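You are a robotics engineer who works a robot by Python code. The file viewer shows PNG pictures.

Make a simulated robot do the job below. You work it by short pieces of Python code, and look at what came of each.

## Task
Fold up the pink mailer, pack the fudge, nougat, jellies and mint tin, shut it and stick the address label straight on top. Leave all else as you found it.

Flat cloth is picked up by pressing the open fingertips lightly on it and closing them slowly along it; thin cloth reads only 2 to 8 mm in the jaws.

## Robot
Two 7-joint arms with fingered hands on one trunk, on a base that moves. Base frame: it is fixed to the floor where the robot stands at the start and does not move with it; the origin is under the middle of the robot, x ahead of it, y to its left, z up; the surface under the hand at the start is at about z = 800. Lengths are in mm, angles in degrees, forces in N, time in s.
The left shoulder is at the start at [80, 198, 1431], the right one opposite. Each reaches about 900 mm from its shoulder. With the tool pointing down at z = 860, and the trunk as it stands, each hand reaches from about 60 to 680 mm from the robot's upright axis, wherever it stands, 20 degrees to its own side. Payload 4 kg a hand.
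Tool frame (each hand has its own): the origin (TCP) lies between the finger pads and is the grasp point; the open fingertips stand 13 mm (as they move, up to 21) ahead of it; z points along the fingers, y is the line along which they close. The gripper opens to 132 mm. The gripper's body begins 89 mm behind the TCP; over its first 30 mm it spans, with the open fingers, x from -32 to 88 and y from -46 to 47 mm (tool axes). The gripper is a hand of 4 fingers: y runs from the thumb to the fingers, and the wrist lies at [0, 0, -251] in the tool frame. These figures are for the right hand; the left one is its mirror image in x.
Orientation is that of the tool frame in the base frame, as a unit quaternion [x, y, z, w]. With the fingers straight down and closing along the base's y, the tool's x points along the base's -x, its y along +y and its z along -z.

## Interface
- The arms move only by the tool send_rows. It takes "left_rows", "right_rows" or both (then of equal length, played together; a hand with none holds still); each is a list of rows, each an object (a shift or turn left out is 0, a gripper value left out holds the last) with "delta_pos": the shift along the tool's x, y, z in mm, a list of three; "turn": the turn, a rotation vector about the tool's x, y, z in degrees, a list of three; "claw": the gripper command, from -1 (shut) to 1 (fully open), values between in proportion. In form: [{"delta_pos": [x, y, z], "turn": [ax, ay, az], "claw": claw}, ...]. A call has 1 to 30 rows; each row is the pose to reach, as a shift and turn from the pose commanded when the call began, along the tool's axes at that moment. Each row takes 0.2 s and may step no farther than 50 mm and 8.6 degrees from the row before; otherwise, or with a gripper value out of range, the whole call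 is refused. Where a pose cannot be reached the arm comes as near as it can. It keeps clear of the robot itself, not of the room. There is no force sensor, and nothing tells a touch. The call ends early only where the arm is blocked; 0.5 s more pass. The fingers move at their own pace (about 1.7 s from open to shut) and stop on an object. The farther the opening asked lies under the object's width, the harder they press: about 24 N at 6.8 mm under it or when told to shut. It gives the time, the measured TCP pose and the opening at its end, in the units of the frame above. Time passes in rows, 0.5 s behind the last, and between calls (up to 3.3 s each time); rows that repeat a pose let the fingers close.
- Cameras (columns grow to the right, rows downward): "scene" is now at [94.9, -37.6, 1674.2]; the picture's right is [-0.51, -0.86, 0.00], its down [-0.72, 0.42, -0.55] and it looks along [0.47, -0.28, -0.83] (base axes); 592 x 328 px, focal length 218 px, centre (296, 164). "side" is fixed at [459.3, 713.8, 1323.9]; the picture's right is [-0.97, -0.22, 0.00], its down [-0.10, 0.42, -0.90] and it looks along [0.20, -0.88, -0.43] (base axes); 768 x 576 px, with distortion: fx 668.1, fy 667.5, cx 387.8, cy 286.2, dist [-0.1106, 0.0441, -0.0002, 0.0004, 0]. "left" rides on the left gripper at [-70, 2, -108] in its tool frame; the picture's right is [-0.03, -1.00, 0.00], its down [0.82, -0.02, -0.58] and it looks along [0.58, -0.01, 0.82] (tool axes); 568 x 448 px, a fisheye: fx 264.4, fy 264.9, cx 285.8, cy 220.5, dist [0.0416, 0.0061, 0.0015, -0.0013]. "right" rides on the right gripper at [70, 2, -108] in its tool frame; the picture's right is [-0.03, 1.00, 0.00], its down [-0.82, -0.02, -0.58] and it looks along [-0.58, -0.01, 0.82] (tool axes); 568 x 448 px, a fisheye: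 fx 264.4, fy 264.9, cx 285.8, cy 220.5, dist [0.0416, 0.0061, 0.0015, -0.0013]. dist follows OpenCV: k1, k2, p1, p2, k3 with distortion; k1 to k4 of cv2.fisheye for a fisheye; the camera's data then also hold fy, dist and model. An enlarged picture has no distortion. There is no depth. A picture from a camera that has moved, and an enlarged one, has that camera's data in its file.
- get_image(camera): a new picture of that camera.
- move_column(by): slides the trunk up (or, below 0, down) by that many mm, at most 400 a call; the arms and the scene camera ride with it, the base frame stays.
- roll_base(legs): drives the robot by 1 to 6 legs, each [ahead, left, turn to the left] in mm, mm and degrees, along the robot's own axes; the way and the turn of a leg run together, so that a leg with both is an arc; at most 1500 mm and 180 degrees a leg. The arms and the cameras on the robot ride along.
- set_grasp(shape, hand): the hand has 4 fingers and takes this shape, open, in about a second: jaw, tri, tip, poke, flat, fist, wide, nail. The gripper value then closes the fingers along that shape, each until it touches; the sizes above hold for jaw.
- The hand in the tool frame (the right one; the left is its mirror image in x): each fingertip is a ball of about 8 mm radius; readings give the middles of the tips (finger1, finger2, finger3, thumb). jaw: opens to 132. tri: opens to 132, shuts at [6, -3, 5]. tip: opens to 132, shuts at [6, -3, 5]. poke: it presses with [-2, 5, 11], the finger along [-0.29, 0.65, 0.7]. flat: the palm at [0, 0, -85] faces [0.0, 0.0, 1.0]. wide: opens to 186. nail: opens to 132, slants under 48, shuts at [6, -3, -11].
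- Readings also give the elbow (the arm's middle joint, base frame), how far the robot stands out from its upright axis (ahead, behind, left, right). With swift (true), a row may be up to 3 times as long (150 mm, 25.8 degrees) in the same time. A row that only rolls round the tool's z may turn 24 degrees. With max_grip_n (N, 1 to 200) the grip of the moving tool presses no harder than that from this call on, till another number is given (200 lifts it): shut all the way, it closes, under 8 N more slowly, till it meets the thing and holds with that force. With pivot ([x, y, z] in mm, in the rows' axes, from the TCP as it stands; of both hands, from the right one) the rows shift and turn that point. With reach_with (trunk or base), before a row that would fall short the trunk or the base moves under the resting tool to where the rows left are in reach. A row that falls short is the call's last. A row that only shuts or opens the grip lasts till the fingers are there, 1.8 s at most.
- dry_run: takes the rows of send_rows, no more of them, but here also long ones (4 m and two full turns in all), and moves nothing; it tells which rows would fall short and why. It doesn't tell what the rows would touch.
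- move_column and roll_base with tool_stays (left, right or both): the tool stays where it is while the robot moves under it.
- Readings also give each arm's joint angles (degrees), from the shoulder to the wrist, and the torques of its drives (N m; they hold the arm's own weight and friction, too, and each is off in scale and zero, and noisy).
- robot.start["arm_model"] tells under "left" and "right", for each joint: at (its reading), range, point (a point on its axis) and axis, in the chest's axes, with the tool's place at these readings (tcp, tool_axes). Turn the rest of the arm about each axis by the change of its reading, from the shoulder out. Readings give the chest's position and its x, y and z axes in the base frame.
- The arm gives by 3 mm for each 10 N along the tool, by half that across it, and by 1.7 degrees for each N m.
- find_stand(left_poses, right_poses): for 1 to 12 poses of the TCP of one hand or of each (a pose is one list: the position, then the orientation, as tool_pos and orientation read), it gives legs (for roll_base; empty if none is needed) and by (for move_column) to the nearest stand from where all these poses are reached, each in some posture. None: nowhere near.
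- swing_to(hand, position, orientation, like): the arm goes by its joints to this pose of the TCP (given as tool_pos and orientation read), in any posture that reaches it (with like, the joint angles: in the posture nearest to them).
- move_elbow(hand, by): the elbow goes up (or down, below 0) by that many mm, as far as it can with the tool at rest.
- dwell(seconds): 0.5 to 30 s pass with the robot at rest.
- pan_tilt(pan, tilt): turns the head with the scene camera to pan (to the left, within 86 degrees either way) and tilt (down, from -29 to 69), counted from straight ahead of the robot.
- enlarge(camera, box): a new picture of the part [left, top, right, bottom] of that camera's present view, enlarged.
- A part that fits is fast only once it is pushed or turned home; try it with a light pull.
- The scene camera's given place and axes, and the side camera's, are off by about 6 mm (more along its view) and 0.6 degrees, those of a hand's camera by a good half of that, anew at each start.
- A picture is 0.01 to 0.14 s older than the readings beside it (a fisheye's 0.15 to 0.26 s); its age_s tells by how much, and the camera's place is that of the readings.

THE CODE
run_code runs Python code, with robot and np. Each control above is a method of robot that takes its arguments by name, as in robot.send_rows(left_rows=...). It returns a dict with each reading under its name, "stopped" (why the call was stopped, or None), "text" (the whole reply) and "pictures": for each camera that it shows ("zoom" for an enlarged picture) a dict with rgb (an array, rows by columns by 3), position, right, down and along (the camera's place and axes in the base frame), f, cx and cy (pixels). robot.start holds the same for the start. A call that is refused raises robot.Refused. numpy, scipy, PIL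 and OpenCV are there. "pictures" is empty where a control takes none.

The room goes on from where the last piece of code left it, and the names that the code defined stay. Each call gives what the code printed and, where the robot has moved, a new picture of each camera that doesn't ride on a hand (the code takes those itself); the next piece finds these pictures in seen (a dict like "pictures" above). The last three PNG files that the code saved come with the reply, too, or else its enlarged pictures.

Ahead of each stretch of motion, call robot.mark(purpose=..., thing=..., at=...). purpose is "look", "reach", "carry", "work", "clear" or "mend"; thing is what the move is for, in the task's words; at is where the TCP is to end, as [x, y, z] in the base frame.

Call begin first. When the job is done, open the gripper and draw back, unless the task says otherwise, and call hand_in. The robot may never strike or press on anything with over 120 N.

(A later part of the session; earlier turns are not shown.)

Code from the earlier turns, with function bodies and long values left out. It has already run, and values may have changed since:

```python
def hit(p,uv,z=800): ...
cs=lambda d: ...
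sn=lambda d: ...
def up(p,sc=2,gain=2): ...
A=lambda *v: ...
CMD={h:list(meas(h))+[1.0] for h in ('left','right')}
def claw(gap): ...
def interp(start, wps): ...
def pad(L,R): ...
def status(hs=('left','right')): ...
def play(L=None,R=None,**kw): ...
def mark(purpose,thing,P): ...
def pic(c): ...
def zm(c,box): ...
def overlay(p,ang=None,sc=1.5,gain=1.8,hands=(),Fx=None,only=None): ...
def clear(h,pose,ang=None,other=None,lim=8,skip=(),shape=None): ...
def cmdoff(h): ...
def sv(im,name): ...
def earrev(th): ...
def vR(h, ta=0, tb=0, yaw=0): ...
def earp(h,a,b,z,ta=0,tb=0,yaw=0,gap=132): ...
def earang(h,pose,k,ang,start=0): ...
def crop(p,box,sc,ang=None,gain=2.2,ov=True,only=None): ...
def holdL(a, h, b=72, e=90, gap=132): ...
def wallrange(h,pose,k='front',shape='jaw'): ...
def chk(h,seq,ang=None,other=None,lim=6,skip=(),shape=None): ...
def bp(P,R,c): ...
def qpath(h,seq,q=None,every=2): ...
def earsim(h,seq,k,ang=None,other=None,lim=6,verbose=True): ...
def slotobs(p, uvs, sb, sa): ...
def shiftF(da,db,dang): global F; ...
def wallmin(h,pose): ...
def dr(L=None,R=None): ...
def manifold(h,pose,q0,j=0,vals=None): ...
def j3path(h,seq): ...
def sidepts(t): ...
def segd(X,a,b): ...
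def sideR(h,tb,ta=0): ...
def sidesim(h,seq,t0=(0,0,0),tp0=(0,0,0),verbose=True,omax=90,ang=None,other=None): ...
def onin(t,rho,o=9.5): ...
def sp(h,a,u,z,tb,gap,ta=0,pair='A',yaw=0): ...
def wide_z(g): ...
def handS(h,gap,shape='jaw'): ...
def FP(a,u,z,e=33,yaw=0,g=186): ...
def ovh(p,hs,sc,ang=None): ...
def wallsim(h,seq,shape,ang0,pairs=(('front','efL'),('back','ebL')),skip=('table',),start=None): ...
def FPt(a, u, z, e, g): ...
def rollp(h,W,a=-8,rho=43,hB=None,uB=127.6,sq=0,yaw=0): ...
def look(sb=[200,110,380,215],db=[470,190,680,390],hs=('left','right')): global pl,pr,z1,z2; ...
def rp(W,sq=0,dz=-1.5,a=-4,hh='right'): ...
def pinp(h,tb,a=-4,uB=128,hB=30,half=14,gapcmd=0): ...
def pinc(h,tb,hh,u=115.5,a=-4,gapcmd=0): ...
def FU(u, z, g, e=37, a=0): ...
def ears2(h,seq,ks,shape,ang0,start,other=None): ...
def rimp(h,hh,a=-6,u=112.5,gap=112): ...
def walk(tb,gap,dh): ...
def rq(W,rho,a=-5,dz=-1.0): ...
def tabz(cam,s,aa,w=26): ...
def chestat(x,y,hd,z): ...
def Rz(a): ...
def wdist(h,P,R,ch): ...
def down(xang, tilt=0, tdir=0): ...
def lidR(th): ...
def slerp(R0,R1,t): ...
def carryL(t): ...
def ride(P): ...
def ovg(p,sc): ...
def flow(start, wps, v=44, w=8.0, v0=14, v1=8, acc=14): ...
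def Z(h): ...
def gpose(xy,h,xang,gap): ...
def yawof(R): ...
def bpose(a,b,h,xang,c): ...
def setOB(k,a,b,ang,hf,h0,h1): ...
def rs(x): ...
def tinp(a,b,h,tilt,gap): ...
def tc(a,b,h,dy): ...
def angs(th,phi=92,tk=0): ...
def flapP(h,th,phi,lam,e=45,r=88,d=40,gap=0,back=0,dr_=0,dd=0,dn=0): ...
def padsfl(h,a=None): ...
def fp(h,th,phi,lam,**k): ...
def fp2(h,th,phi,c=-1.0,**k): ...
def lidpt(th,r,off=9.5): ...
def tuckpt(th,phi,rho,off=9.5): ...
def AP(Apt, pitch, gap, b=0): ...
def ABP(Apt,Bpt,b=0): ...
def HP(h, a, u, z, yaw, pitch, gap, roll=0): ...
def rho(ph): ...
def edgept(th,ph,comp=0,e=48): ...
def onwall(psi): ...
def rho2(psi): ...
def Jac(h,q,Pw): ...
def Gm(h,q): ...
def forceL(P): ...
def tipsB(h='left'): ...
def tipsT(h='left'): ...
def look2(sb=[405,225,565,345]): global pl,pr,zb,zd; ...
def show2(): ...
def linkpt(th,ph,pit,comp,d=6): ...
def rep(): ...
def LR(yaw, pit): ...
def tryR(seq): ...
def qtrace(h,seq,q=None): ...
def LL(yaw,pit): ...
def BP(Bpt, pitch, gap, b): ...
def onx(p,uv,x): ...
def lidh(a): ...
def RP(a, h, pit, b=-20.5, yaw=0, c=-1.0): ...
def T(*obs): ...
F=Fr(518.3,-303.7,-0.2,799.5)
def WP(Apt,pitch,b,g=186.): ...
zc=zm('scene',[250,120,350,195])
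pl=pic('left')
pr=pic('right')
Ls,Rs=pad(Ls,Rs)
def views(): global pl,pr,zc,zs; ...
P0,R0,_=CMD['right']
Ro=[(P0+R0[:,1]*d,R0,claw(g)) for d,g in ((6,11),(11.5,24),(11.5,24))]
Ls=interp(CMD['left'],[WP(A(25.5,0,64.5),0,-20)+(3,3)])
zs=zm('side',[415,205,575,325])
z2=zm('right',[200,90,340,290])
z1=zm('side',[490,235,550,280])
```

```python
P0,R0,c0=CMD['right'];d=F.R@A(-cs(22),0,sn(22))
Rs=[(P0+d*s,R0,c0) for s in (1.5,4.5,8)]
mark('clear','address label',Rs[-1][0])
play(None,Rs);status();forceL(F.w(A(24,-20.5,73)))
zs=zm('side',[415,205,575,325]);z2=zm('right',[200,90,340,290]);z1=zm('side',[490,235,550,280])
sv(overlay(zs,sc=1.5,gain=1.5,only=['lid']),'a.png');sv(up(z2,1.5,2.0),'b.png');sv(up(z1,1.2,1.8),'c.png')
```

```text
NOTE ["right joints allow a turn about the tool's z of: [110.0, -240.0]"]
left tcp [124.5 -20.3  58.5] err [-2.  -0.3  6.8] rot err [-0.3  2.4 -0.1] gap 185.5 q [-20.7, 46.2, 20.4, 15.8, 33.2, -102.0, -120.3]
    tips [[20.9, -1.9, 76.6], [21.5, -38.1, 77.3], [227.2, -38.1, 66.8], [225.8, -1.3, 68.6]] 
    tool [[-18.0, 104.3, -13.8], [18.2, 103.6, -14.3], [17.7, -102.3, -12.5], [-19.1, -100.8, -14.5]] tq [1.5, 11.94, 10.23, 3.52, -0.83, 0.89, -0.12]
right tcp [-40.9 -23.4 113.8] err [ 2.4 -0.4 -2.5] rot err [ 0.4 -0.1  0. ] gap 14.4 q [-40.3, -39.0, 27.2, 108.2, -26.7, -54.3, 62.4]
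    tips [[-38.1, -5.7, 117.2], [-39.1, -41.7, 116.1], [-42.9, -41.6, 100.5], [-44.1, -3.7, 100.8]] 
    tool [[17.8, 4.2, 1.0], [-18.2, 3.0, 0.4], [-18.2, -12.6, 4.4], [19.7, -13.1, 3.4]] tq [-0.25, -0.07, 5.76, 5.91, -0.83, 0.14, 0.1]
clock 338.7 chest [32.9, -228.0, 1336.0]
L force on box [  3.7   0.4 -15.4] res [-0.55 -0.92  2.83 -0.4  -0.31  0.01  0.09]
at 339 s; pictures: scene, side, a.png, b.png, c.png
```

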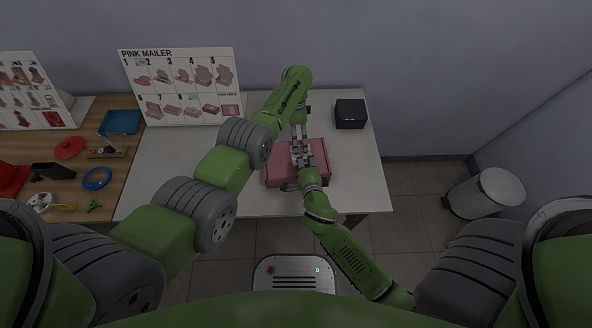

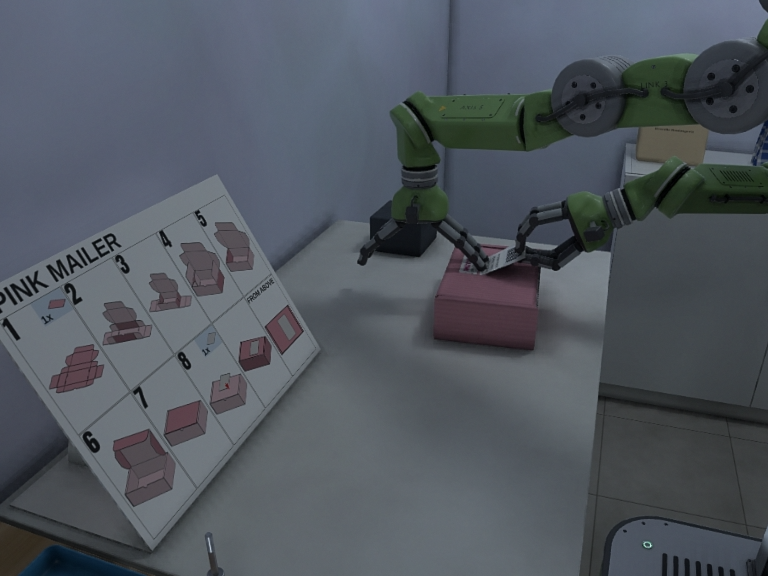

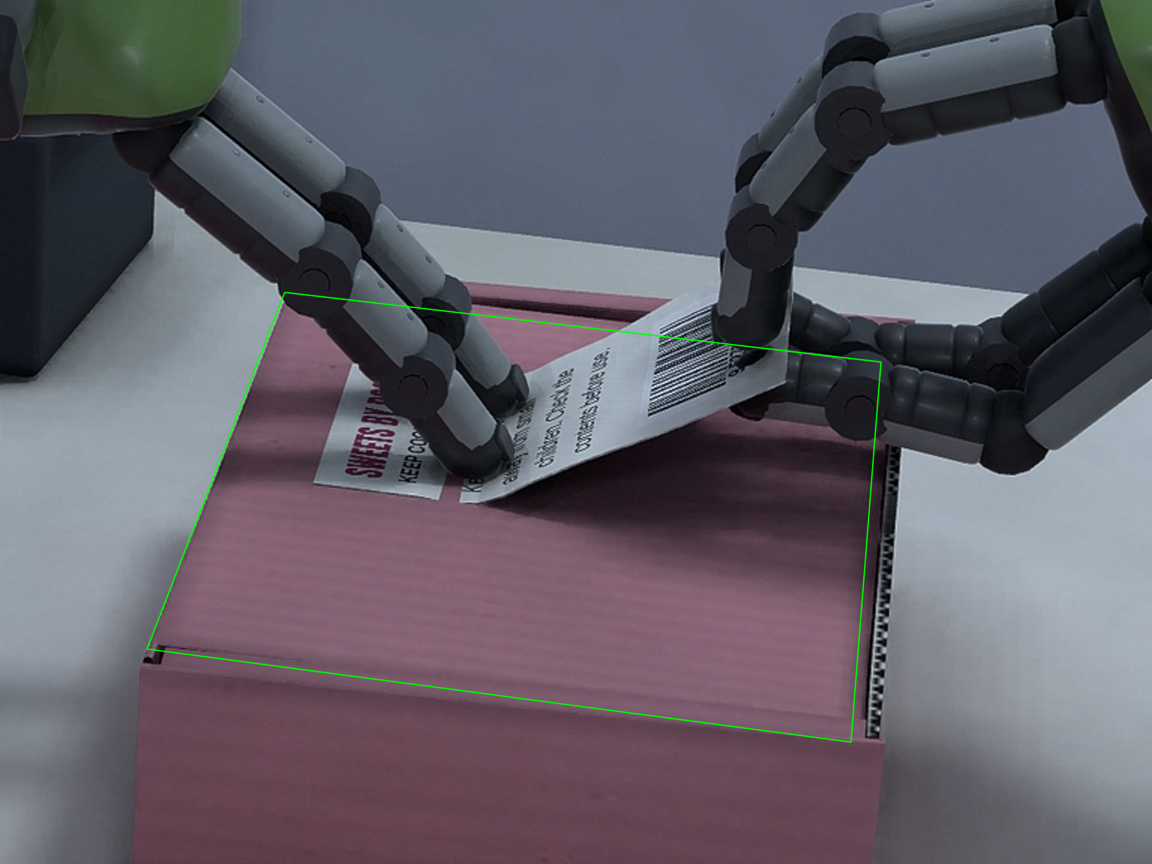

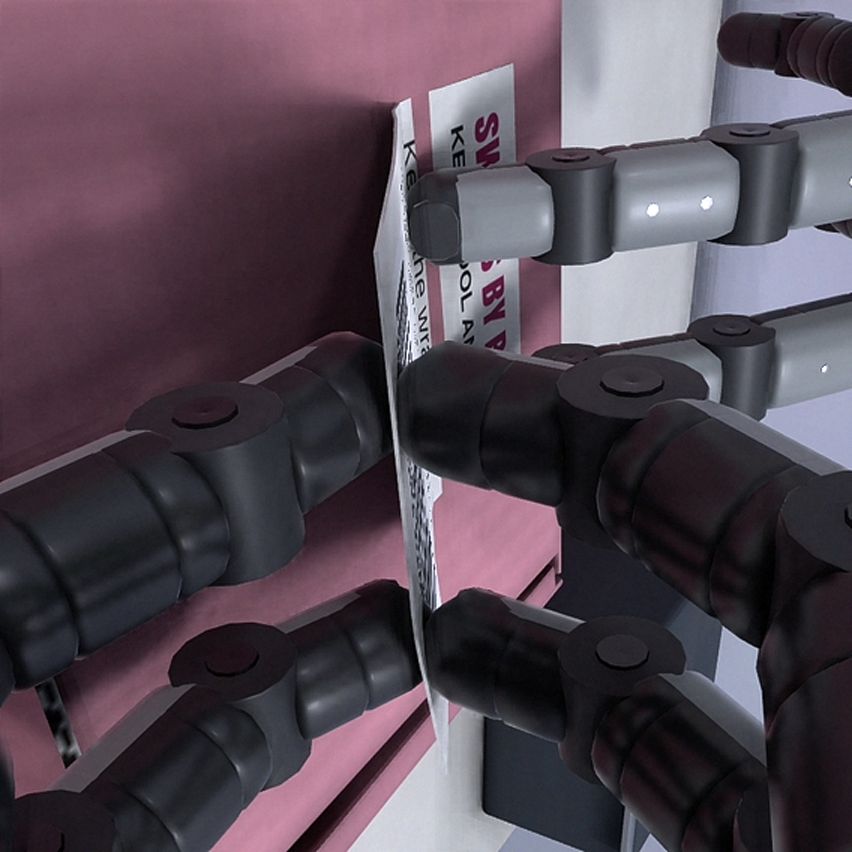

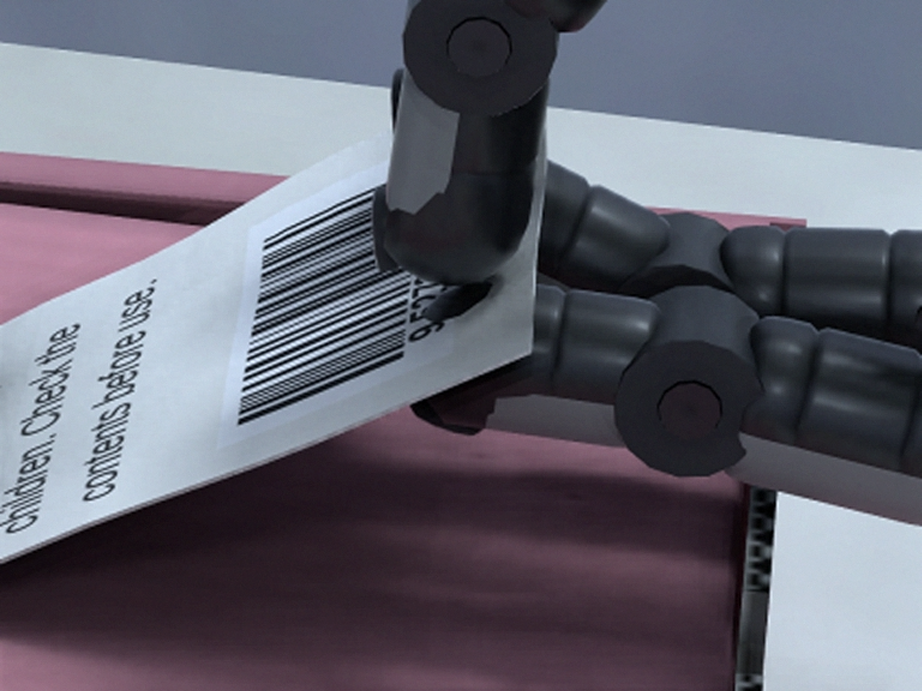

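```python
P0,R0,c0=CMD['right'];d=F.R@A(-cs(25),0,sn(25))
ys=[1.5,6,13.7,21.5,29.3,37,45,52.6,60];ss=[-1,-1.5,-1,2,5,8.5,12,15,17]
Rs=[(P0+R0[:,1]*y+d*s,R0,1.0) for y,s in zip(ys,ss)]
Ls=interp(CMD['left'],[WP(A(26.5,0,61),0,-20)+(2,2)])
Ls,Rs=pad(Ls,Rs)
Rchk=[(p[0],p[1],claw(min(132,12+2*y))) for p,y in zip(Rs,ys)]
chk('right',Rchk,None,Ls,lim=10,skip=('label',));print(dr(Ls,Rs));qpath('right',Rs)
mark('clear','address label',Rs[-1][0])
play(Ls,Rs);status();forceL(F.w(A(24,-20.5,73)))
zs=zm('side',[415,205,575,325]);zc=zm('scene',[250,120,350,195]);pr=pic('right');pl=pic('left')
sv(overlay(zs,sc=1.5,gain=1.5,only=['lid']),'a.png');sv(overlay(zc,sc=1.9,gain=1.3,only=['lid']),'b.png')
sv(np.hstack([overlay(pl,sc=1.5,gain=1.5,only=['lid']),overlay(pr,sc=1.5,gain=1.5,only=['lid'])]),'c.png')
```

```text
every row is in reach
right q min [-40. -40.  28. 109. -26. -64.  55.] max [-39. -39.  34. 113. -17. -55.  62.] end [-39. -40.  34. 113. -17. -64.  55.] worst 0.0
NOTE ["left joints allow a turn about the tool's z of: [50.0, -290.0]", "right joints allow a turn about the tool's z of: [110.0, -230.0]"]
left tcp [122.3 -19.8  61.9] err [-5.2  0.2 13.7] rot err [-0.2  3.  -0.2] gap 184.9 q [-20.6, 48.7, 17.9, 14.8, 33.1, -101.2, -121.0]
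    tips [[21.1, -0.4, 79.2], [21.0, -37.9, 79.1], [225.0, -37.8, 69.1], [223.8, -1.0, 71.0]] 
    tool [[-18.9, 102.0, -12.1], [18.6, 102.0, -11.8], [17.7, -102.3, -12.5], [-19.1, -100.8, -14.5]] tq [1.25, 9.8, 8.21, 2.77, -0.8, 1.13, -0.02]
right tcp [-30.7 -22.7 176.9] err [-0.2  0.3  0.5] rot err [0.1 0.  0.1] gap 131.7 q [-38.7, -39.9, 34.5, 112.9, -16.6, -64.0, 54.6]
    tips [[8.6, -4.6, 240.3], [8.4, -41.0, 239.3], [-61.6, -39.8, 108.5], [-61.5, -4.9, 110.0]] 
    tool [[18.2, 74.4, 5.0], [-18.2, 73.5, 5.2], [-17.2, -74.9, 4.9], [17.7, -73.5, 4.3]] tq [0.11, 2.46, 6.18, 4.7, -0.4, 0.37, 0.03]
clock 341.0 chest [31.2, -229.2, 1336.7]
L force on box [  2.9  -0.  -19.5] res [-0.68 -0.83  3.23 -0.55 -0.36  0.04  0.02]
at 341 s; pictures: scene, side, a.png, b.png, c.png
```

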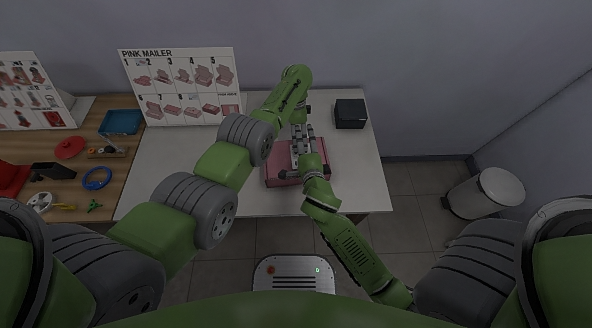

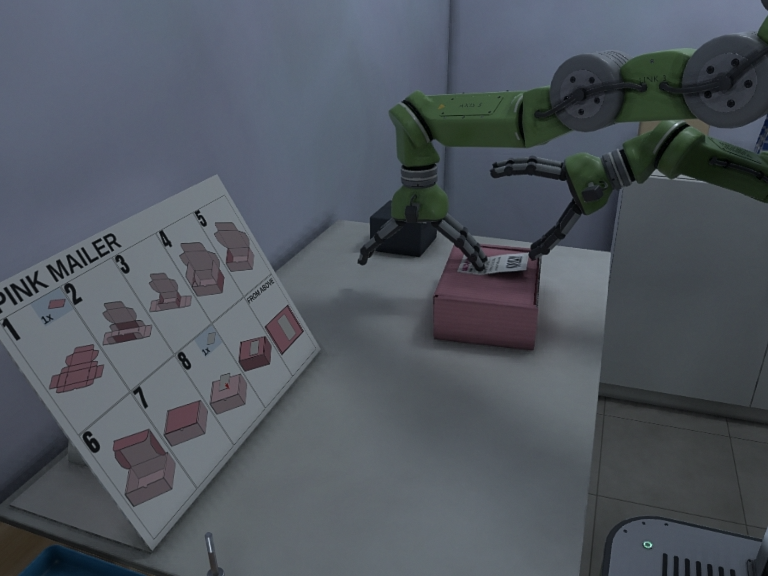

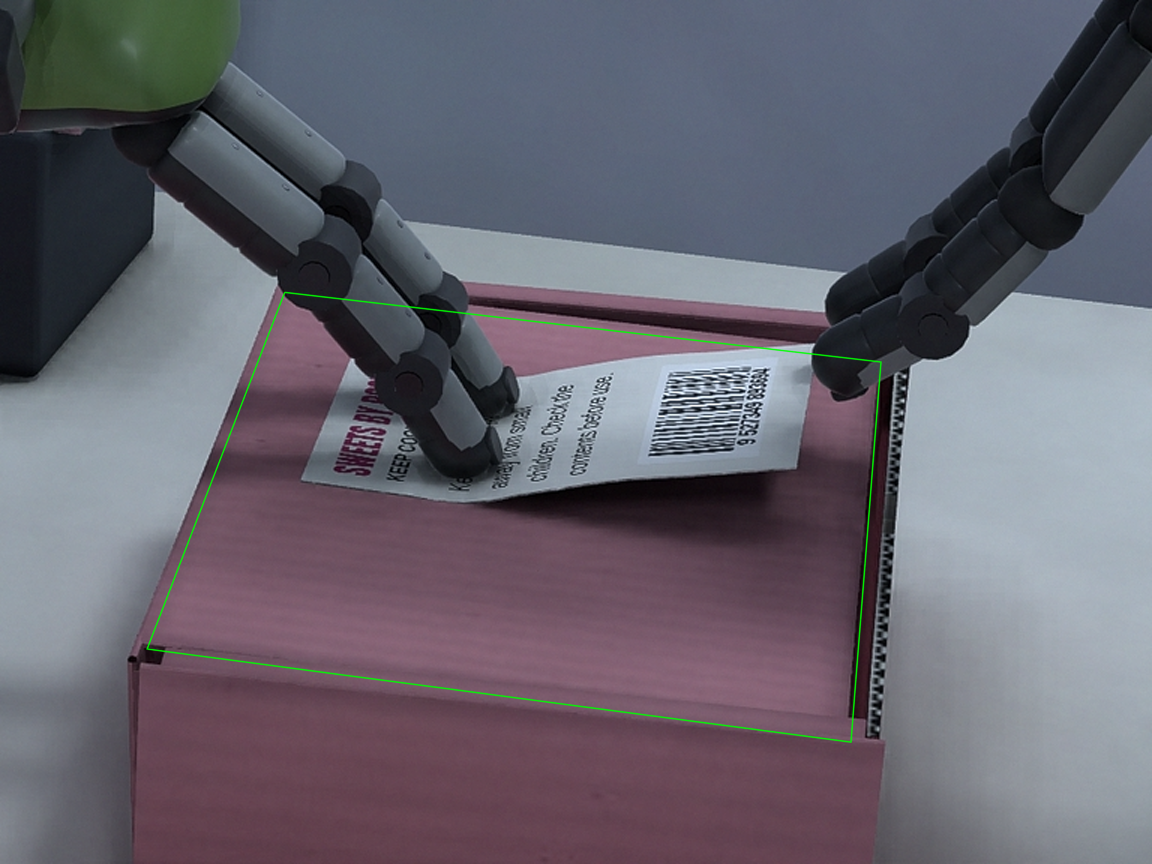

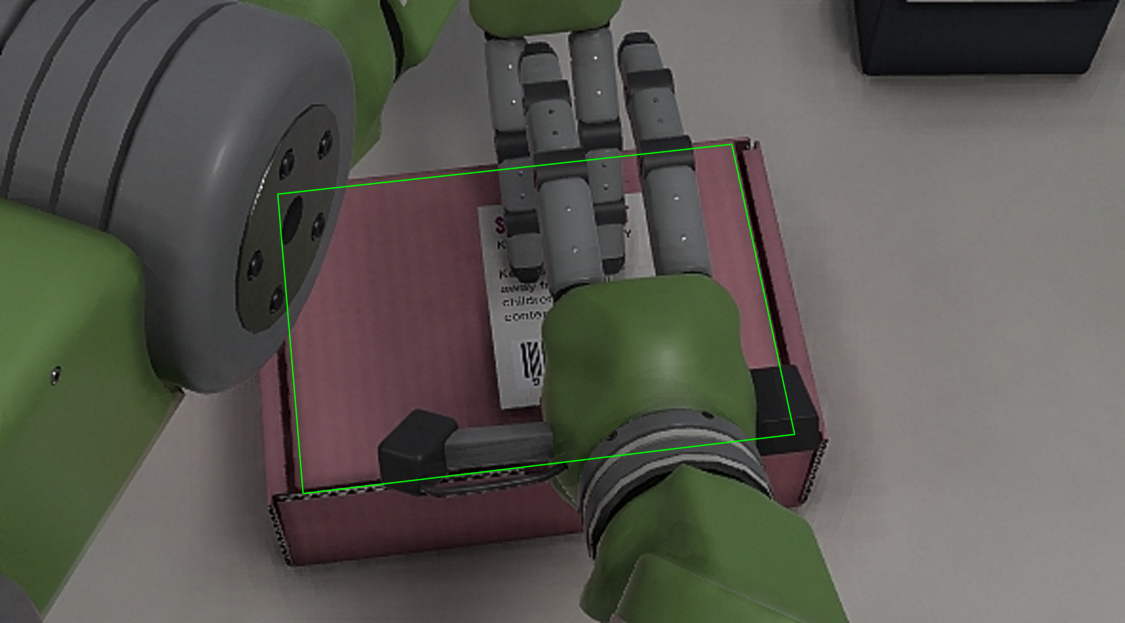

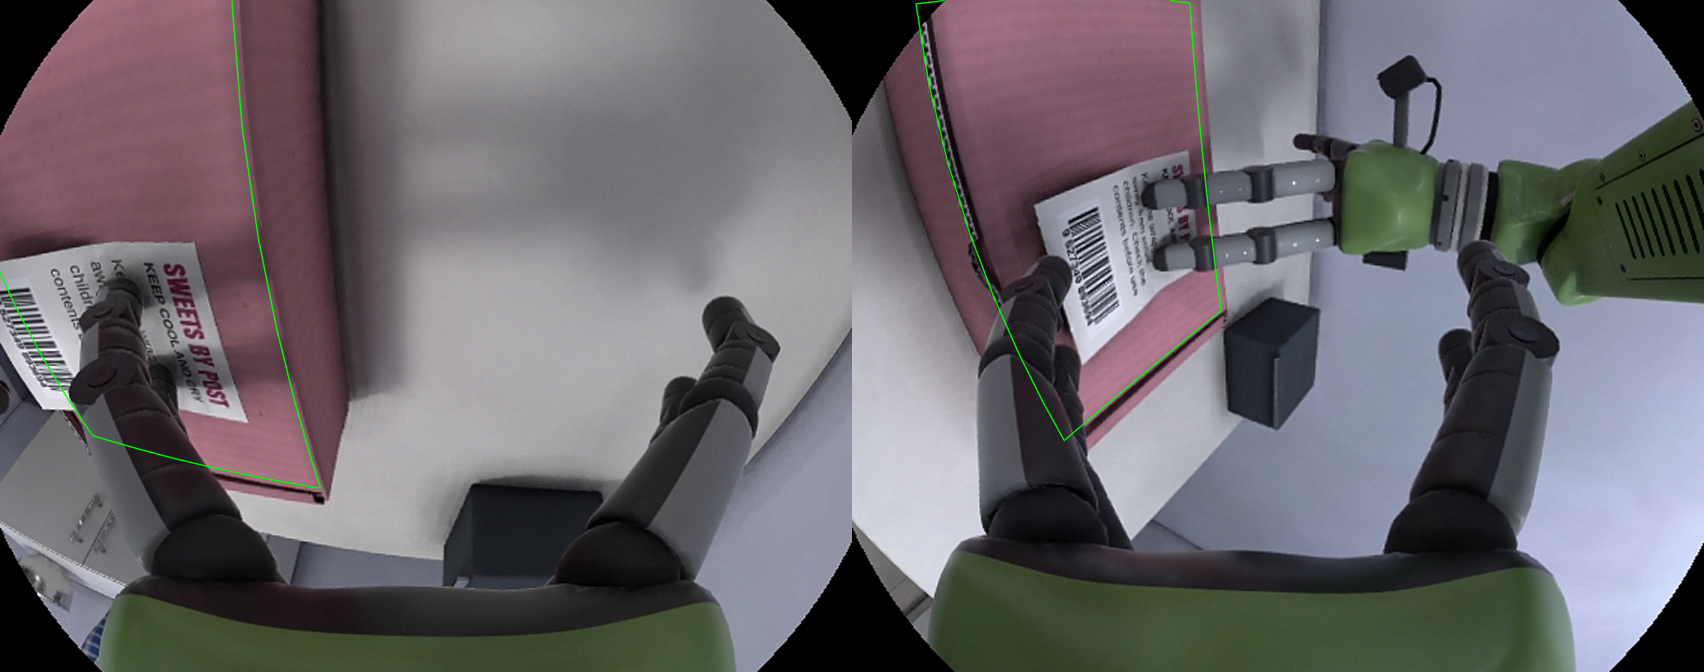

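```python
print('far-left',T((zs,(301,480),1.5),(zc,(478,206),1.9),(pl,(194,242),1.5),(pr,(1187-852,151),1.5)))
print('far-right',T((zs,(346,362),1.5),(zc,(641,192),1.9),(pl,(248,422),1.5)))
print('near-left',T((zs,(797,468),1.5),(zc,(501,408),1.9),(pr,(1034-852,205),1.5)))
print('near-right',T((zs,(815,344),1.5),(pr,(1085-852,363),1.5)))
def RT(a,b,h,pit,yaw=0): return F.w(A(a,b,h)),F.R@LL(yaw,pit),1.0
for wp in ([RT(-34,-45,195,29),RT(-30,-130,225,34),RT(-20,-230,245,40)],[RT(-30,-45,197,30),RT(-15,-130,225,38),RT(0,-235,240,48)],[RT(-30,-45,197,30),RT(-15,-130,225,38,-6),RT(-10,-235,240,48,-12)],[RT(-30,-45,197,30),RT(-15,-130,225,38,6),RT(-10,-235,240,48,12)]):
    Rs=flow(CMD['right'],wp,v=40,w=6,v0=10,v1=10,acc=10);print(len(Rs),dr(None,Rs));qpath('right',Rs,every=1)
    chk('right',Rs,None,tuple(CMD['left']),lim=25,skip=('label',))
for a in (36,1,-37):
    for b in (-11.5,-29.5):
        p=WP(A(a,0,68),10,b);print(a,b,dr([p],None),clear('left',p,None,lim=20,skip=('label',)))
```

```text
far-left (array([59.2, 16.4, 74.3]), array([0.9, 0.5, 0.7, 1.3]))
far-right (array([ 57.4, -59.5,  73.2]), array([0.3, 0.2, 0.4]))
near-left (array([-52.6,  20. ,  90.4]), array([1.1, 0.9, 1.8]))
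near-right (array([-53.3, -53.8,  91.4]), array([1.4, 1.4]))
8 every row is in reach
right q min [-36. -46.  36. 111. -14. -95.  10.] max [ 16. -38.  54. 120.  47. -65.  51.] end [ 16. -38.  54. 111.  47. -95.  10.] worst 0.0
8 every row is in reach
right q min [ -36.  -43.   36.  100.  -12. -108.   18.] max [ 13. -31.  60. 118.  48. -65.  51.] end [  13.  -31.   60.  100.   48. -108.   18.] worst 0.0
8 every row is in reach
right q min [ -36.  -43.   36.  104.  -12. -105.   31.] max [  7. -35.  60. 117.  35. -65.  51.] end [   7.  -35.   60.  104.   35. -105.   31.] worst 0.0
8 every row is in reach
right q min [ -36.  -43.   36.   97.  -12. -114.    7.] max [ 20. -30.  61. 118.  63. -65.  51.] end [  20.  -30.   61.   97.   63. -114.    7.] worst 0.0
36 -11.5 every row is in reach {'lid': (-6.5, '+tip')}
36 -29.5 every row is in reach {'lid': (-6.5, '+tip')}
1 -11.5 every row is in reach {'lid': (-7.7, '+tip')}
1 -29.5 every row is in reach {'lid': (-7.7, '+tip')}
-37 -11.5 left hand would fall short: row 1 (row 1: the arm would meet the other arm; short by 4.0 mm and 1.0 degrees; the last pose is in reach with the trunk moved by -50.0 mm; with reach_with the robot looks for a place from which the rows are in reach) {'lid': (-8.0, '+tip')}
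-37 -29.5 every row is in reach {'lid': (-8.0, '+tip')}
at 341 s; pictures: scene, side
```

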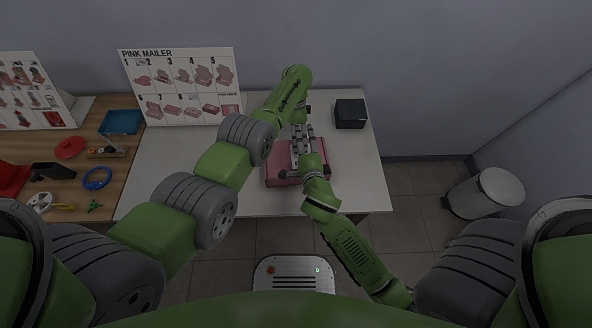

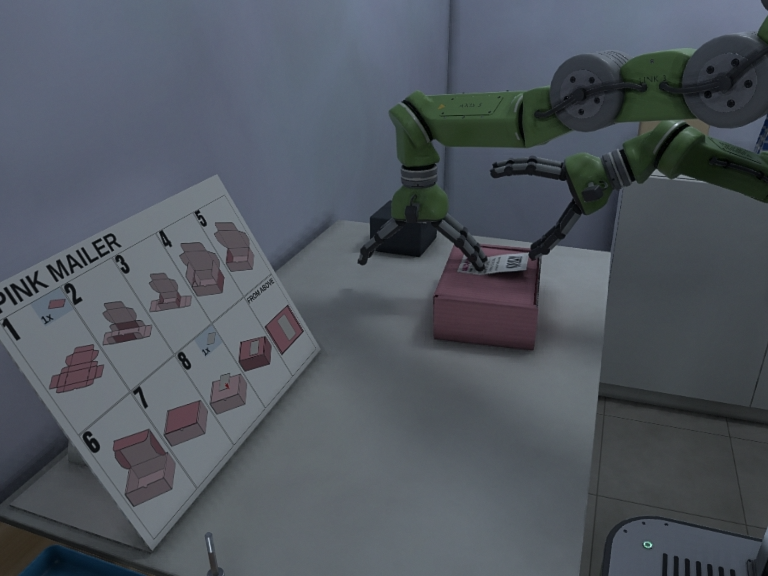

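```python
z4=zm('left',[0,130,260,350]);z5=zm('right',[40,20,280,300])
sv(up(z4,1.8,1.8),'a.png');sv(up(z5,1.8,1.8),'b.png')
z6=zm('side',[430,255,540,305]);sv(up(z6,1.7,1.6),'c.png')
```

```text
at 341 s; pictures: a.png, b.png, c.png
```

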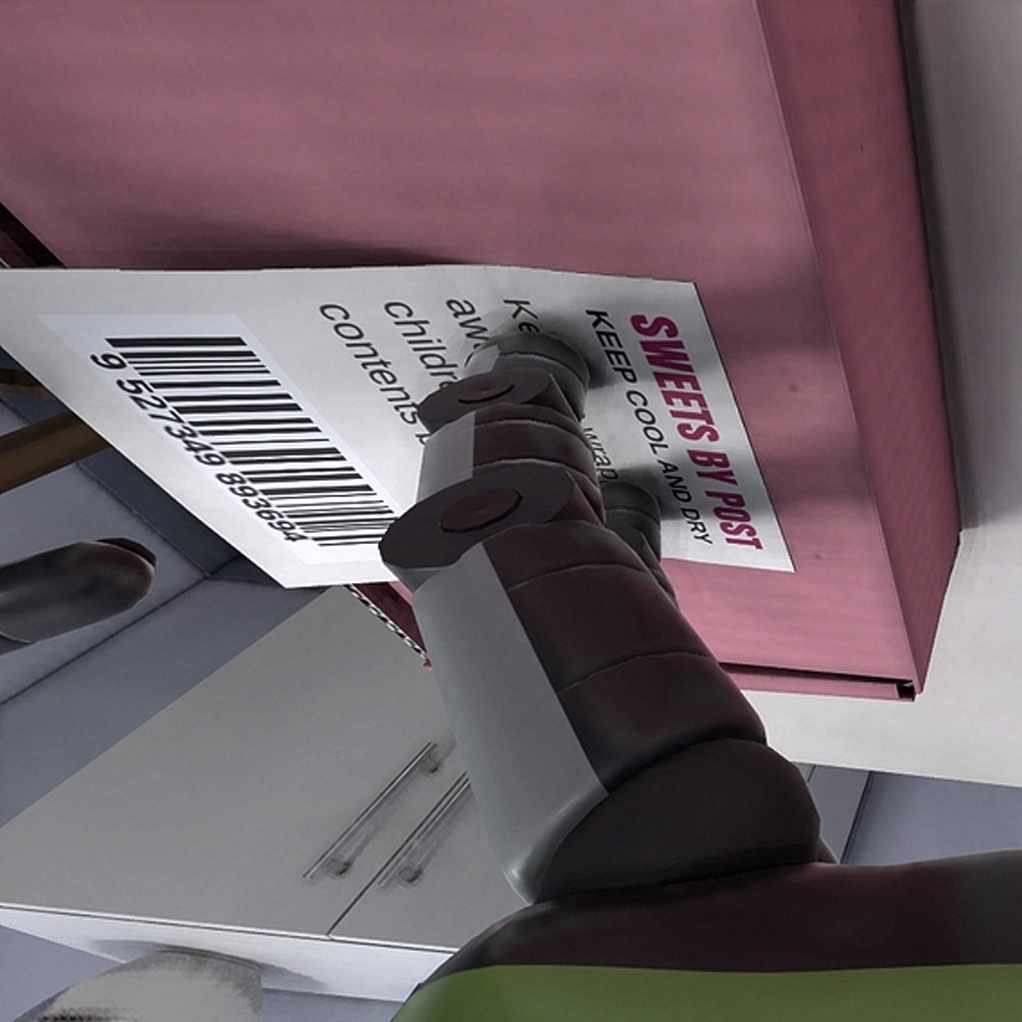

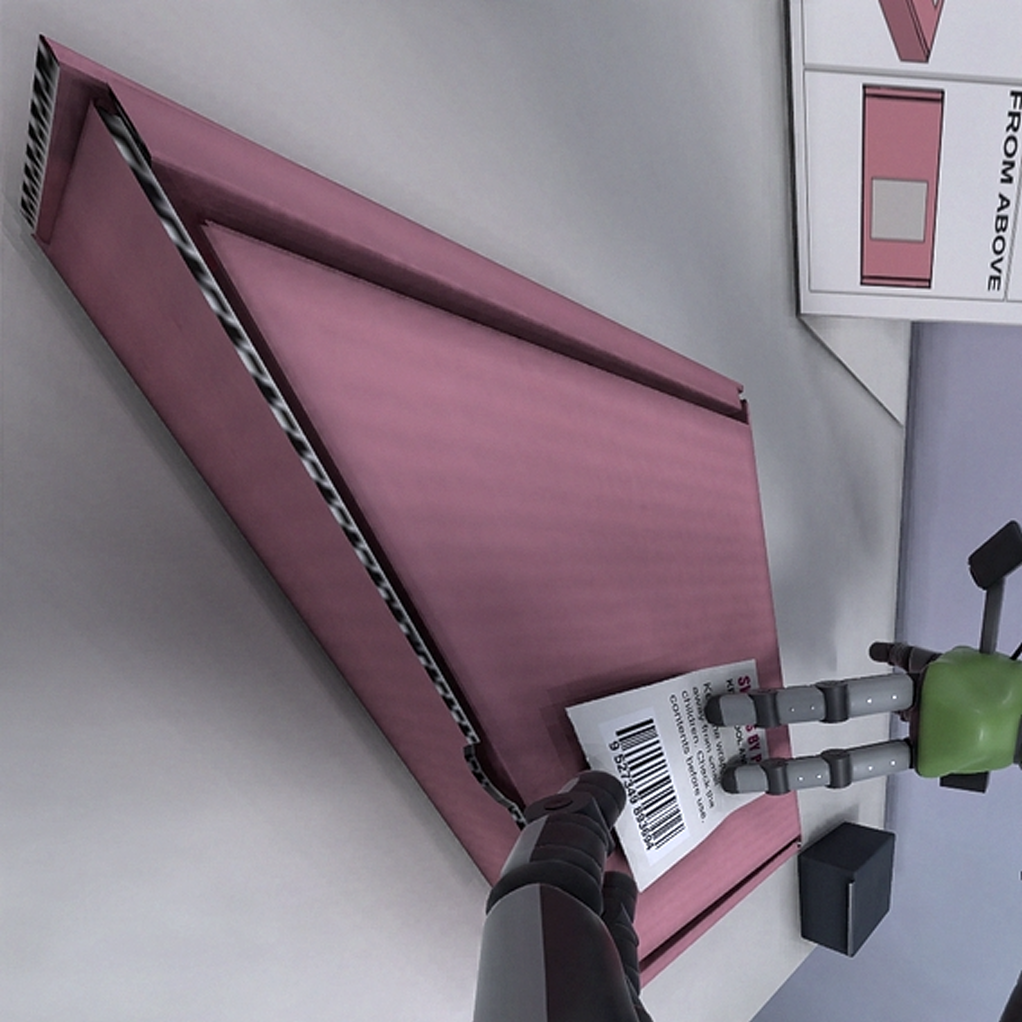

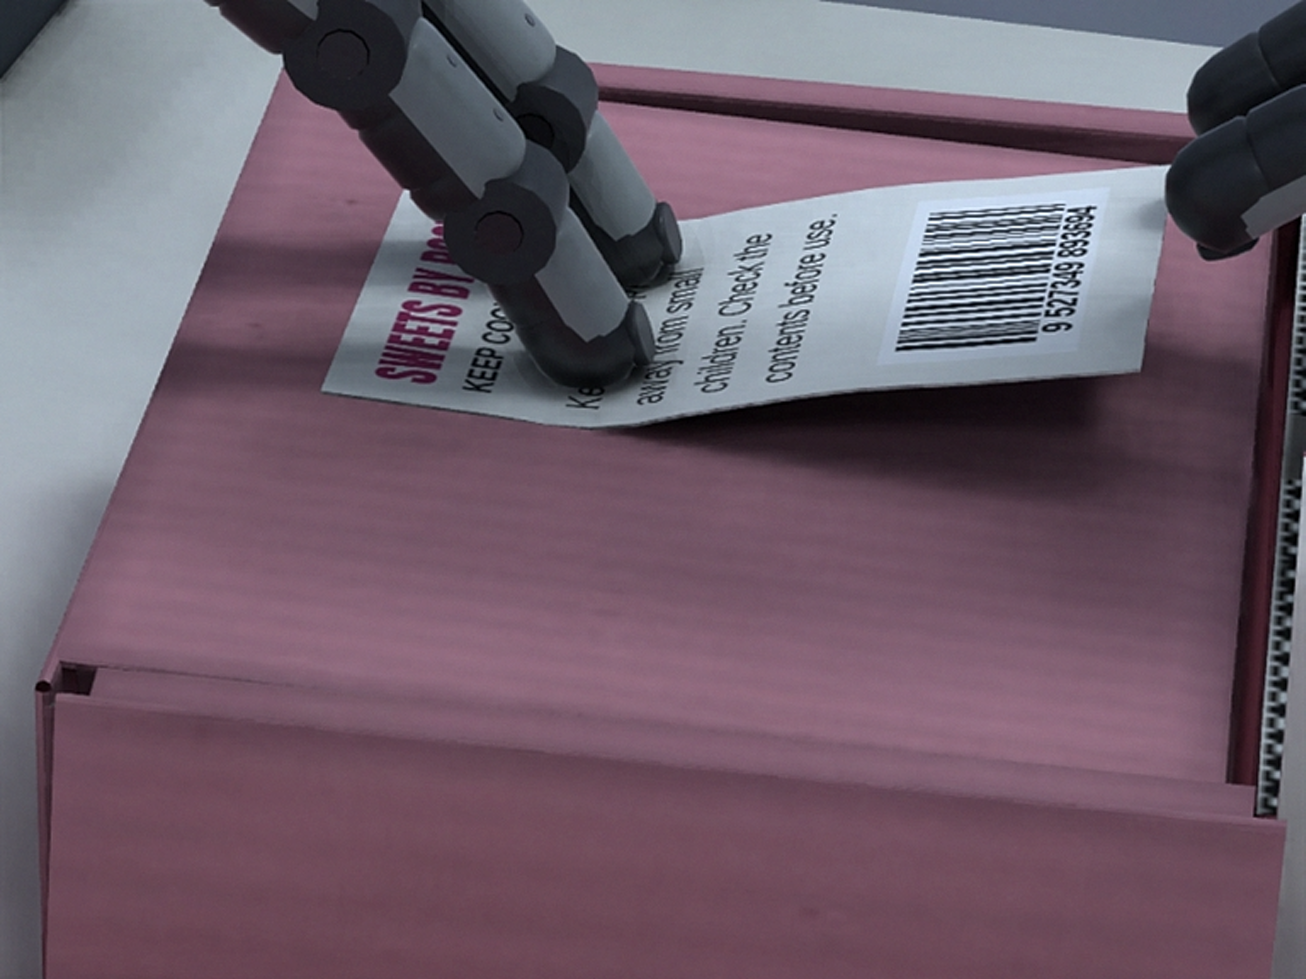

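```python
def H(p,uv,s,h): return F.l(hit(p,(np.array(uv)+.5)/s-.5,F.w(A(0,0,h))[2]))
def ang_b(p,q): return np.degrees(np.arctan2(-(p[0]-q[0]),p[1]-q[1]))
a1,a2=H(z4,(694,283),1.8,73.5),H(z4,(795,572),1.8,73.5);l1,l2=H(z4,(755,0),1.8,74),H(z4,(918,682),1.8,74)
print('left cam: label',a1.round(1),a2.round(1),round(ang_b(a1,a2),2),'lid',l1.round(1),l2.round(1),round(ang_b(l1,l2),2))
a1,a2=H(z6,(321,390),1.7,73.5),H(z6,(404,190),1.7,73.5);l1,l2=H(z6,(47,660),1.7,74),H(z6,(284,68),1.7,74)
print('side cam: label',a1.round(1),a2.round(1),round(ang_b(a1,a2),2),'lid',l1.round(1),l2.round(1),round(ang_b(l1,l2),2))
print('near-left',T((z6,(1140,372),1.7),(z5,(566,708),1.8)),'near-right',T((z5,(640,892),1.8),(z4,(284,588),1.8)))
print('far-left',T((z6,(321,390),1.7),(z5,(755,659),1.8),(z4,(694,283),1.8)))
```

```text
left cam: label [59.4 15.3 73.5] [ 57.4 -60.4  73.5] -1.49 lid [82.6 55.5 74. ] [  82.5 -106.2   74. ] -0.05
side cam: label [58.6 15.2 73.5] [ 56.5 -60.3  73.5] -1.54 lid [ 81.4 110.3  74. ] [  80.7 -103.6   74. ] -0.19
near-left (array([-52.2,  20.7,  90.8]), array([1.4, 1.4])) near-right (array([-52.2, -56.2,  90. ]), array([0.3, 0.3]))
far-left (array([59.8, 16.8, 75. ]), array([1.6, 1.3, 1.1]))
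at 341 s; pictures: none, as the robot has not moved
```

```python
bc=lambda a:-21.4+(58.4-a)*0.028-0.6
Rs=flow(CMD['right'],[RT(-30,-45,197,30),RT(-15,-130,225,38,-6),RT(-10,-235,240,48,-12)],v=40,w=6,v0=10,v1=10,acc=10)
Ls=[WP(A(24.5,0,68),0,-20),WP(A(23,0,76),0,-20),WP(A(23,0,84),1,-20)]
Ls+=flow(Ls[-1],[WP(A(29,0,91),5,-16),WP(A(38,0,90),10,bc(38)+10.5)],v=8,w=3.5,v0=6,v1=4,acc=4)
print(len(Ls),len(Rs));Ls,Rs=pad(Ls,Rs)
chk('right',Rs,None,Ls,lim=20,skip=('label',));print(dr(Ls,Rs))
mark('clear','address label',Rs[-1][0])
play(Ls,Rs);status();forceL(F.w(A(38,-10,82)))
views()
```

```text
7 8
every row is in reach
NOTE ["left joints allow a turn about the tool's z of: [50.0, -290.0]", "right joints allow a turn about the tool's z of: [140.0, -210.0]"]
left tcp [140.7 -10.5  94.2] err [ 1.   0.4 -0.7] rot err [ 0.2 -0.1  0.1] gap 185.4 q [-22.0, 25.6, 40.6, 29.1, 27.8, -104.7, -117.5]
    tips [[37.5, 7.5, 89.2], [38.8, -28.6, 88.4], [239.3, -28.1, 124.3], [237.4, 8.7, 126.1]] 
    tool [[-18.2, 102.5, -13.1], [17.9, 101.4, -12.1], [17.7, -102.3, -12.5], [-19.1, -100.8, -14.5]] tq [-0.15, 16.0, 18.37, 5.67, 0.01, -0.05, 0.02]
right tcp [  -8.  -231.6  238.7] err [ 2.   3.4 -1.3] rot err [0.2 0.2 0.1] gap 131.6 q [6.3, -35.4, 61.0, 103.2, 34.5, -105.1, 31.7]
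    tips [[53.3, -226.1, 284.5], [45.3, -261.6, 283.7], [-62.8, -239.1, 185.4], [-55.2, -203.4, 186.6]] 
    tool [[18.2, 74.4, 5.0], [-18.2, 73.5, 5.2], [-18.8, -74.3, 5.1], [17.7, -73.5, 4.3]] tq [0.08, 5.58, 8.02, 4.55, 0.11, 0.45, 0.06]
clock 343.8 chest [34.3, -229.4, 1336.1]
L force on box [0.2 0.1 0.7] res [ 0.01 -0.34 -0.01  0.16  0.01 -0.   -0.02]
at 344 s; pictures: scene, side, a.png, b.png, c.png
```

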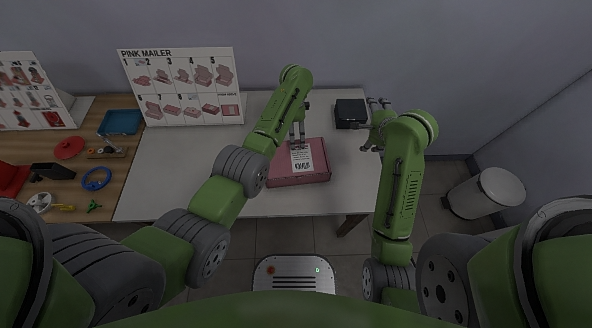

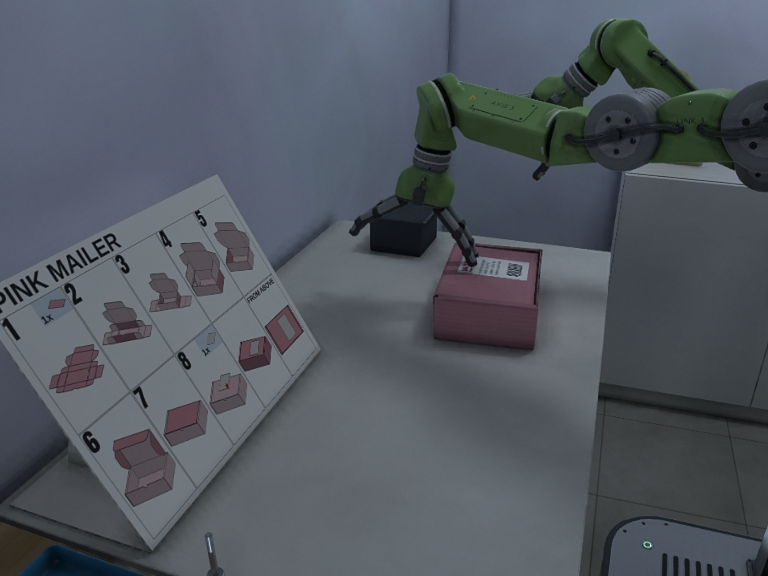

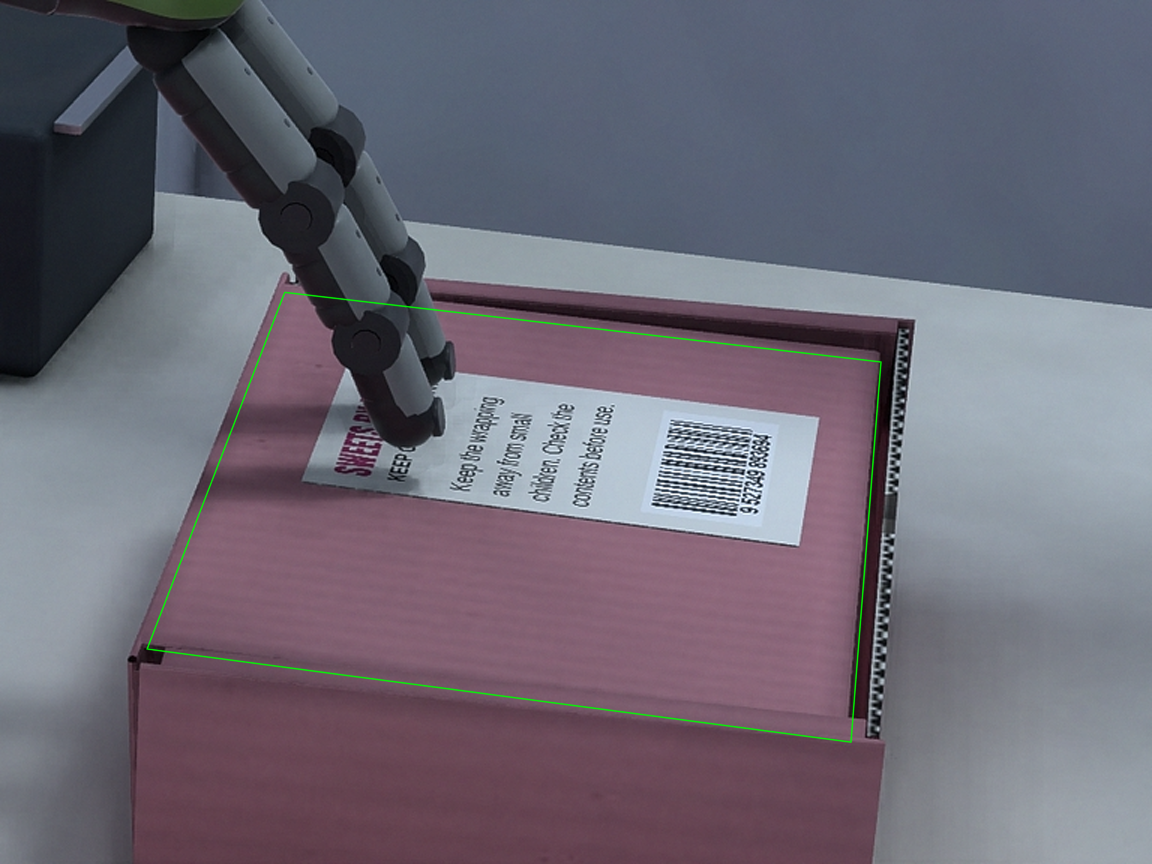

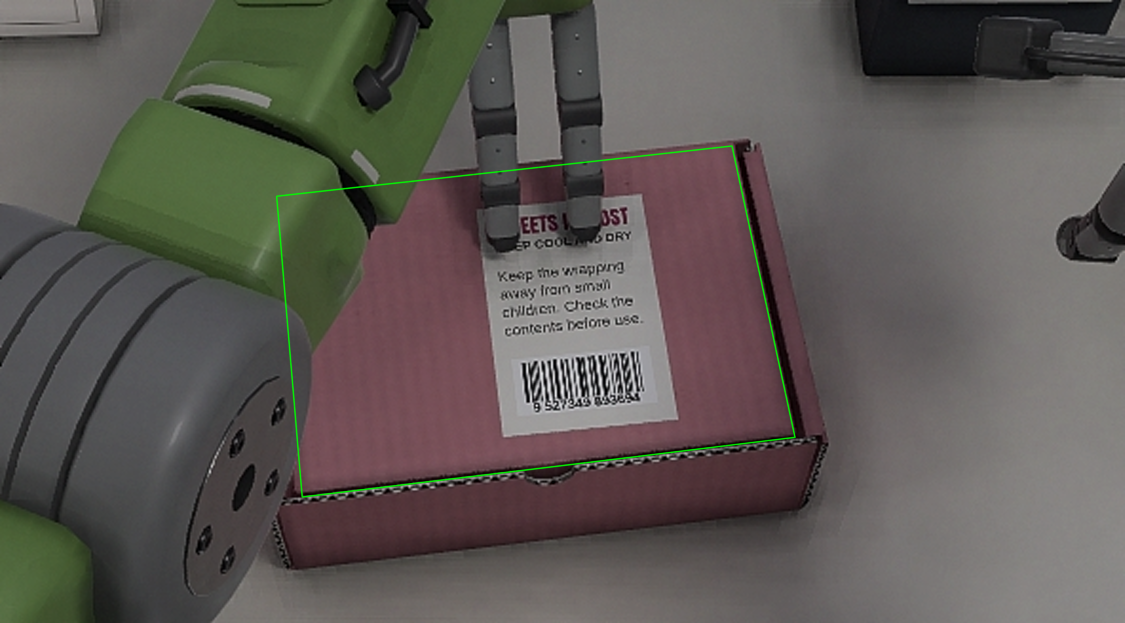

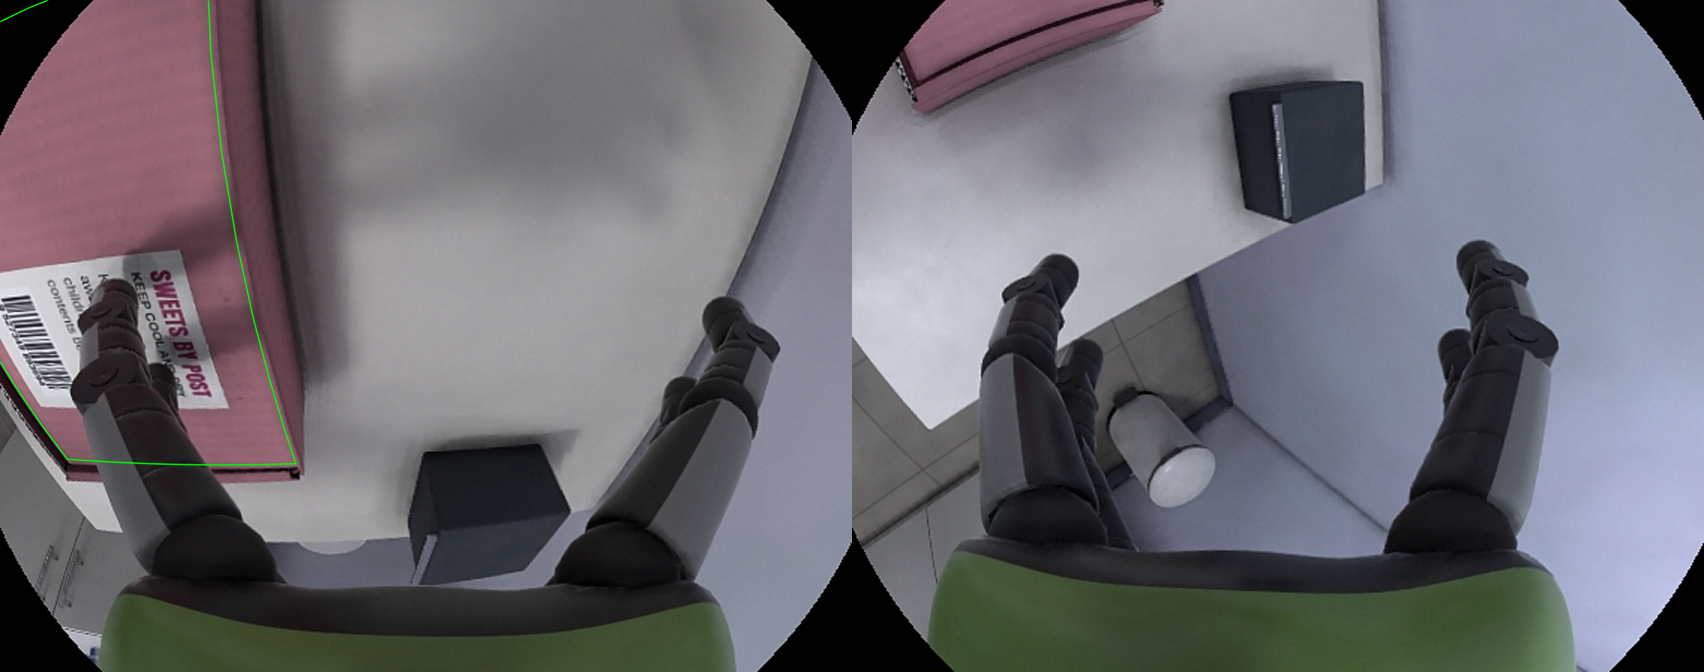

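```python
C=[H(zc,uv,1.9,h) for uv,h in (((477,209),73.3),((642,194),73.3),((679,420),69.7),((502,437),69.7))]
print(np.round(C,1),'centre',np.mean(C,0).round(1))
def tap(a,b,last=False):
    h=lidh(a)
    s=[WP(A(a+1,0,h+9),10,b),WP(A(a+.5,0,h+1),10,b),WP(A(a-.5,0,h-5.5),10,b),WP(A(a-1,0,h-6.5),10,b)]
    if last: return s+[WP(A(a-4,0,h-6),10,b),WP(A(a-7,0,h-5.5),10,b)]
    return s+[WP(A(a,0,h+3),10,b),WP(A(a+.5,0,h+12),10,b)]
TP=[(38,10.5),(38,-10.5),(1,-10.5),(1,10.5),(-36,10.5),(-36,-10.5)]
Ls=[]
for i,(a,o) in enumerate(TP):
    b=bc(a)+o
    if i:
        a0,o0=TP[i-1];b0=bc(a0)+o0
        fr=(.3,.8,1) if a!=a0 else (.5,1)
        Ls+=[WP(A(a0+1+(a-a0)*t,0,lidh(a0+(a-a0)*t)+(17 if t<1 else 14)),10,b0+(b-b0)*t) for t in fr]
    Ls+=tap(a,b,last=(i==5))
print(len(Ls));print(dr(Ls,None));qpath('left',Ls)
chk('left',Ls,None,tuple(CMD['right']),lim=4,skip=('label','lid'))
# split where the hand is in the air
k=[i for i,p in enumerate(Ls) if np.allclose(p[0],WP(A(2,0,lidh(1)+14),10,bc(1)+10.5)[0])][0]+1
print(k)
```

```text
[[ 59.   16.2  73.3]
 [ 57.1 -59.9  73.3]
 [-57.4 -57.5  69.7]
 [-55.4  19.3  69.7]] centre [  0.8 -20.5  71.5]
48
every row is in reach
left q min [ -29.    5.   34.   27.   25. -112. -119.] max [ -22.   30.   55.   40.   31.  -99. -109.] end [ -29.    7.   52.   39.   29. -108. -109.] worst 0.0
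25
at 344 s; pictures: scene, side
```

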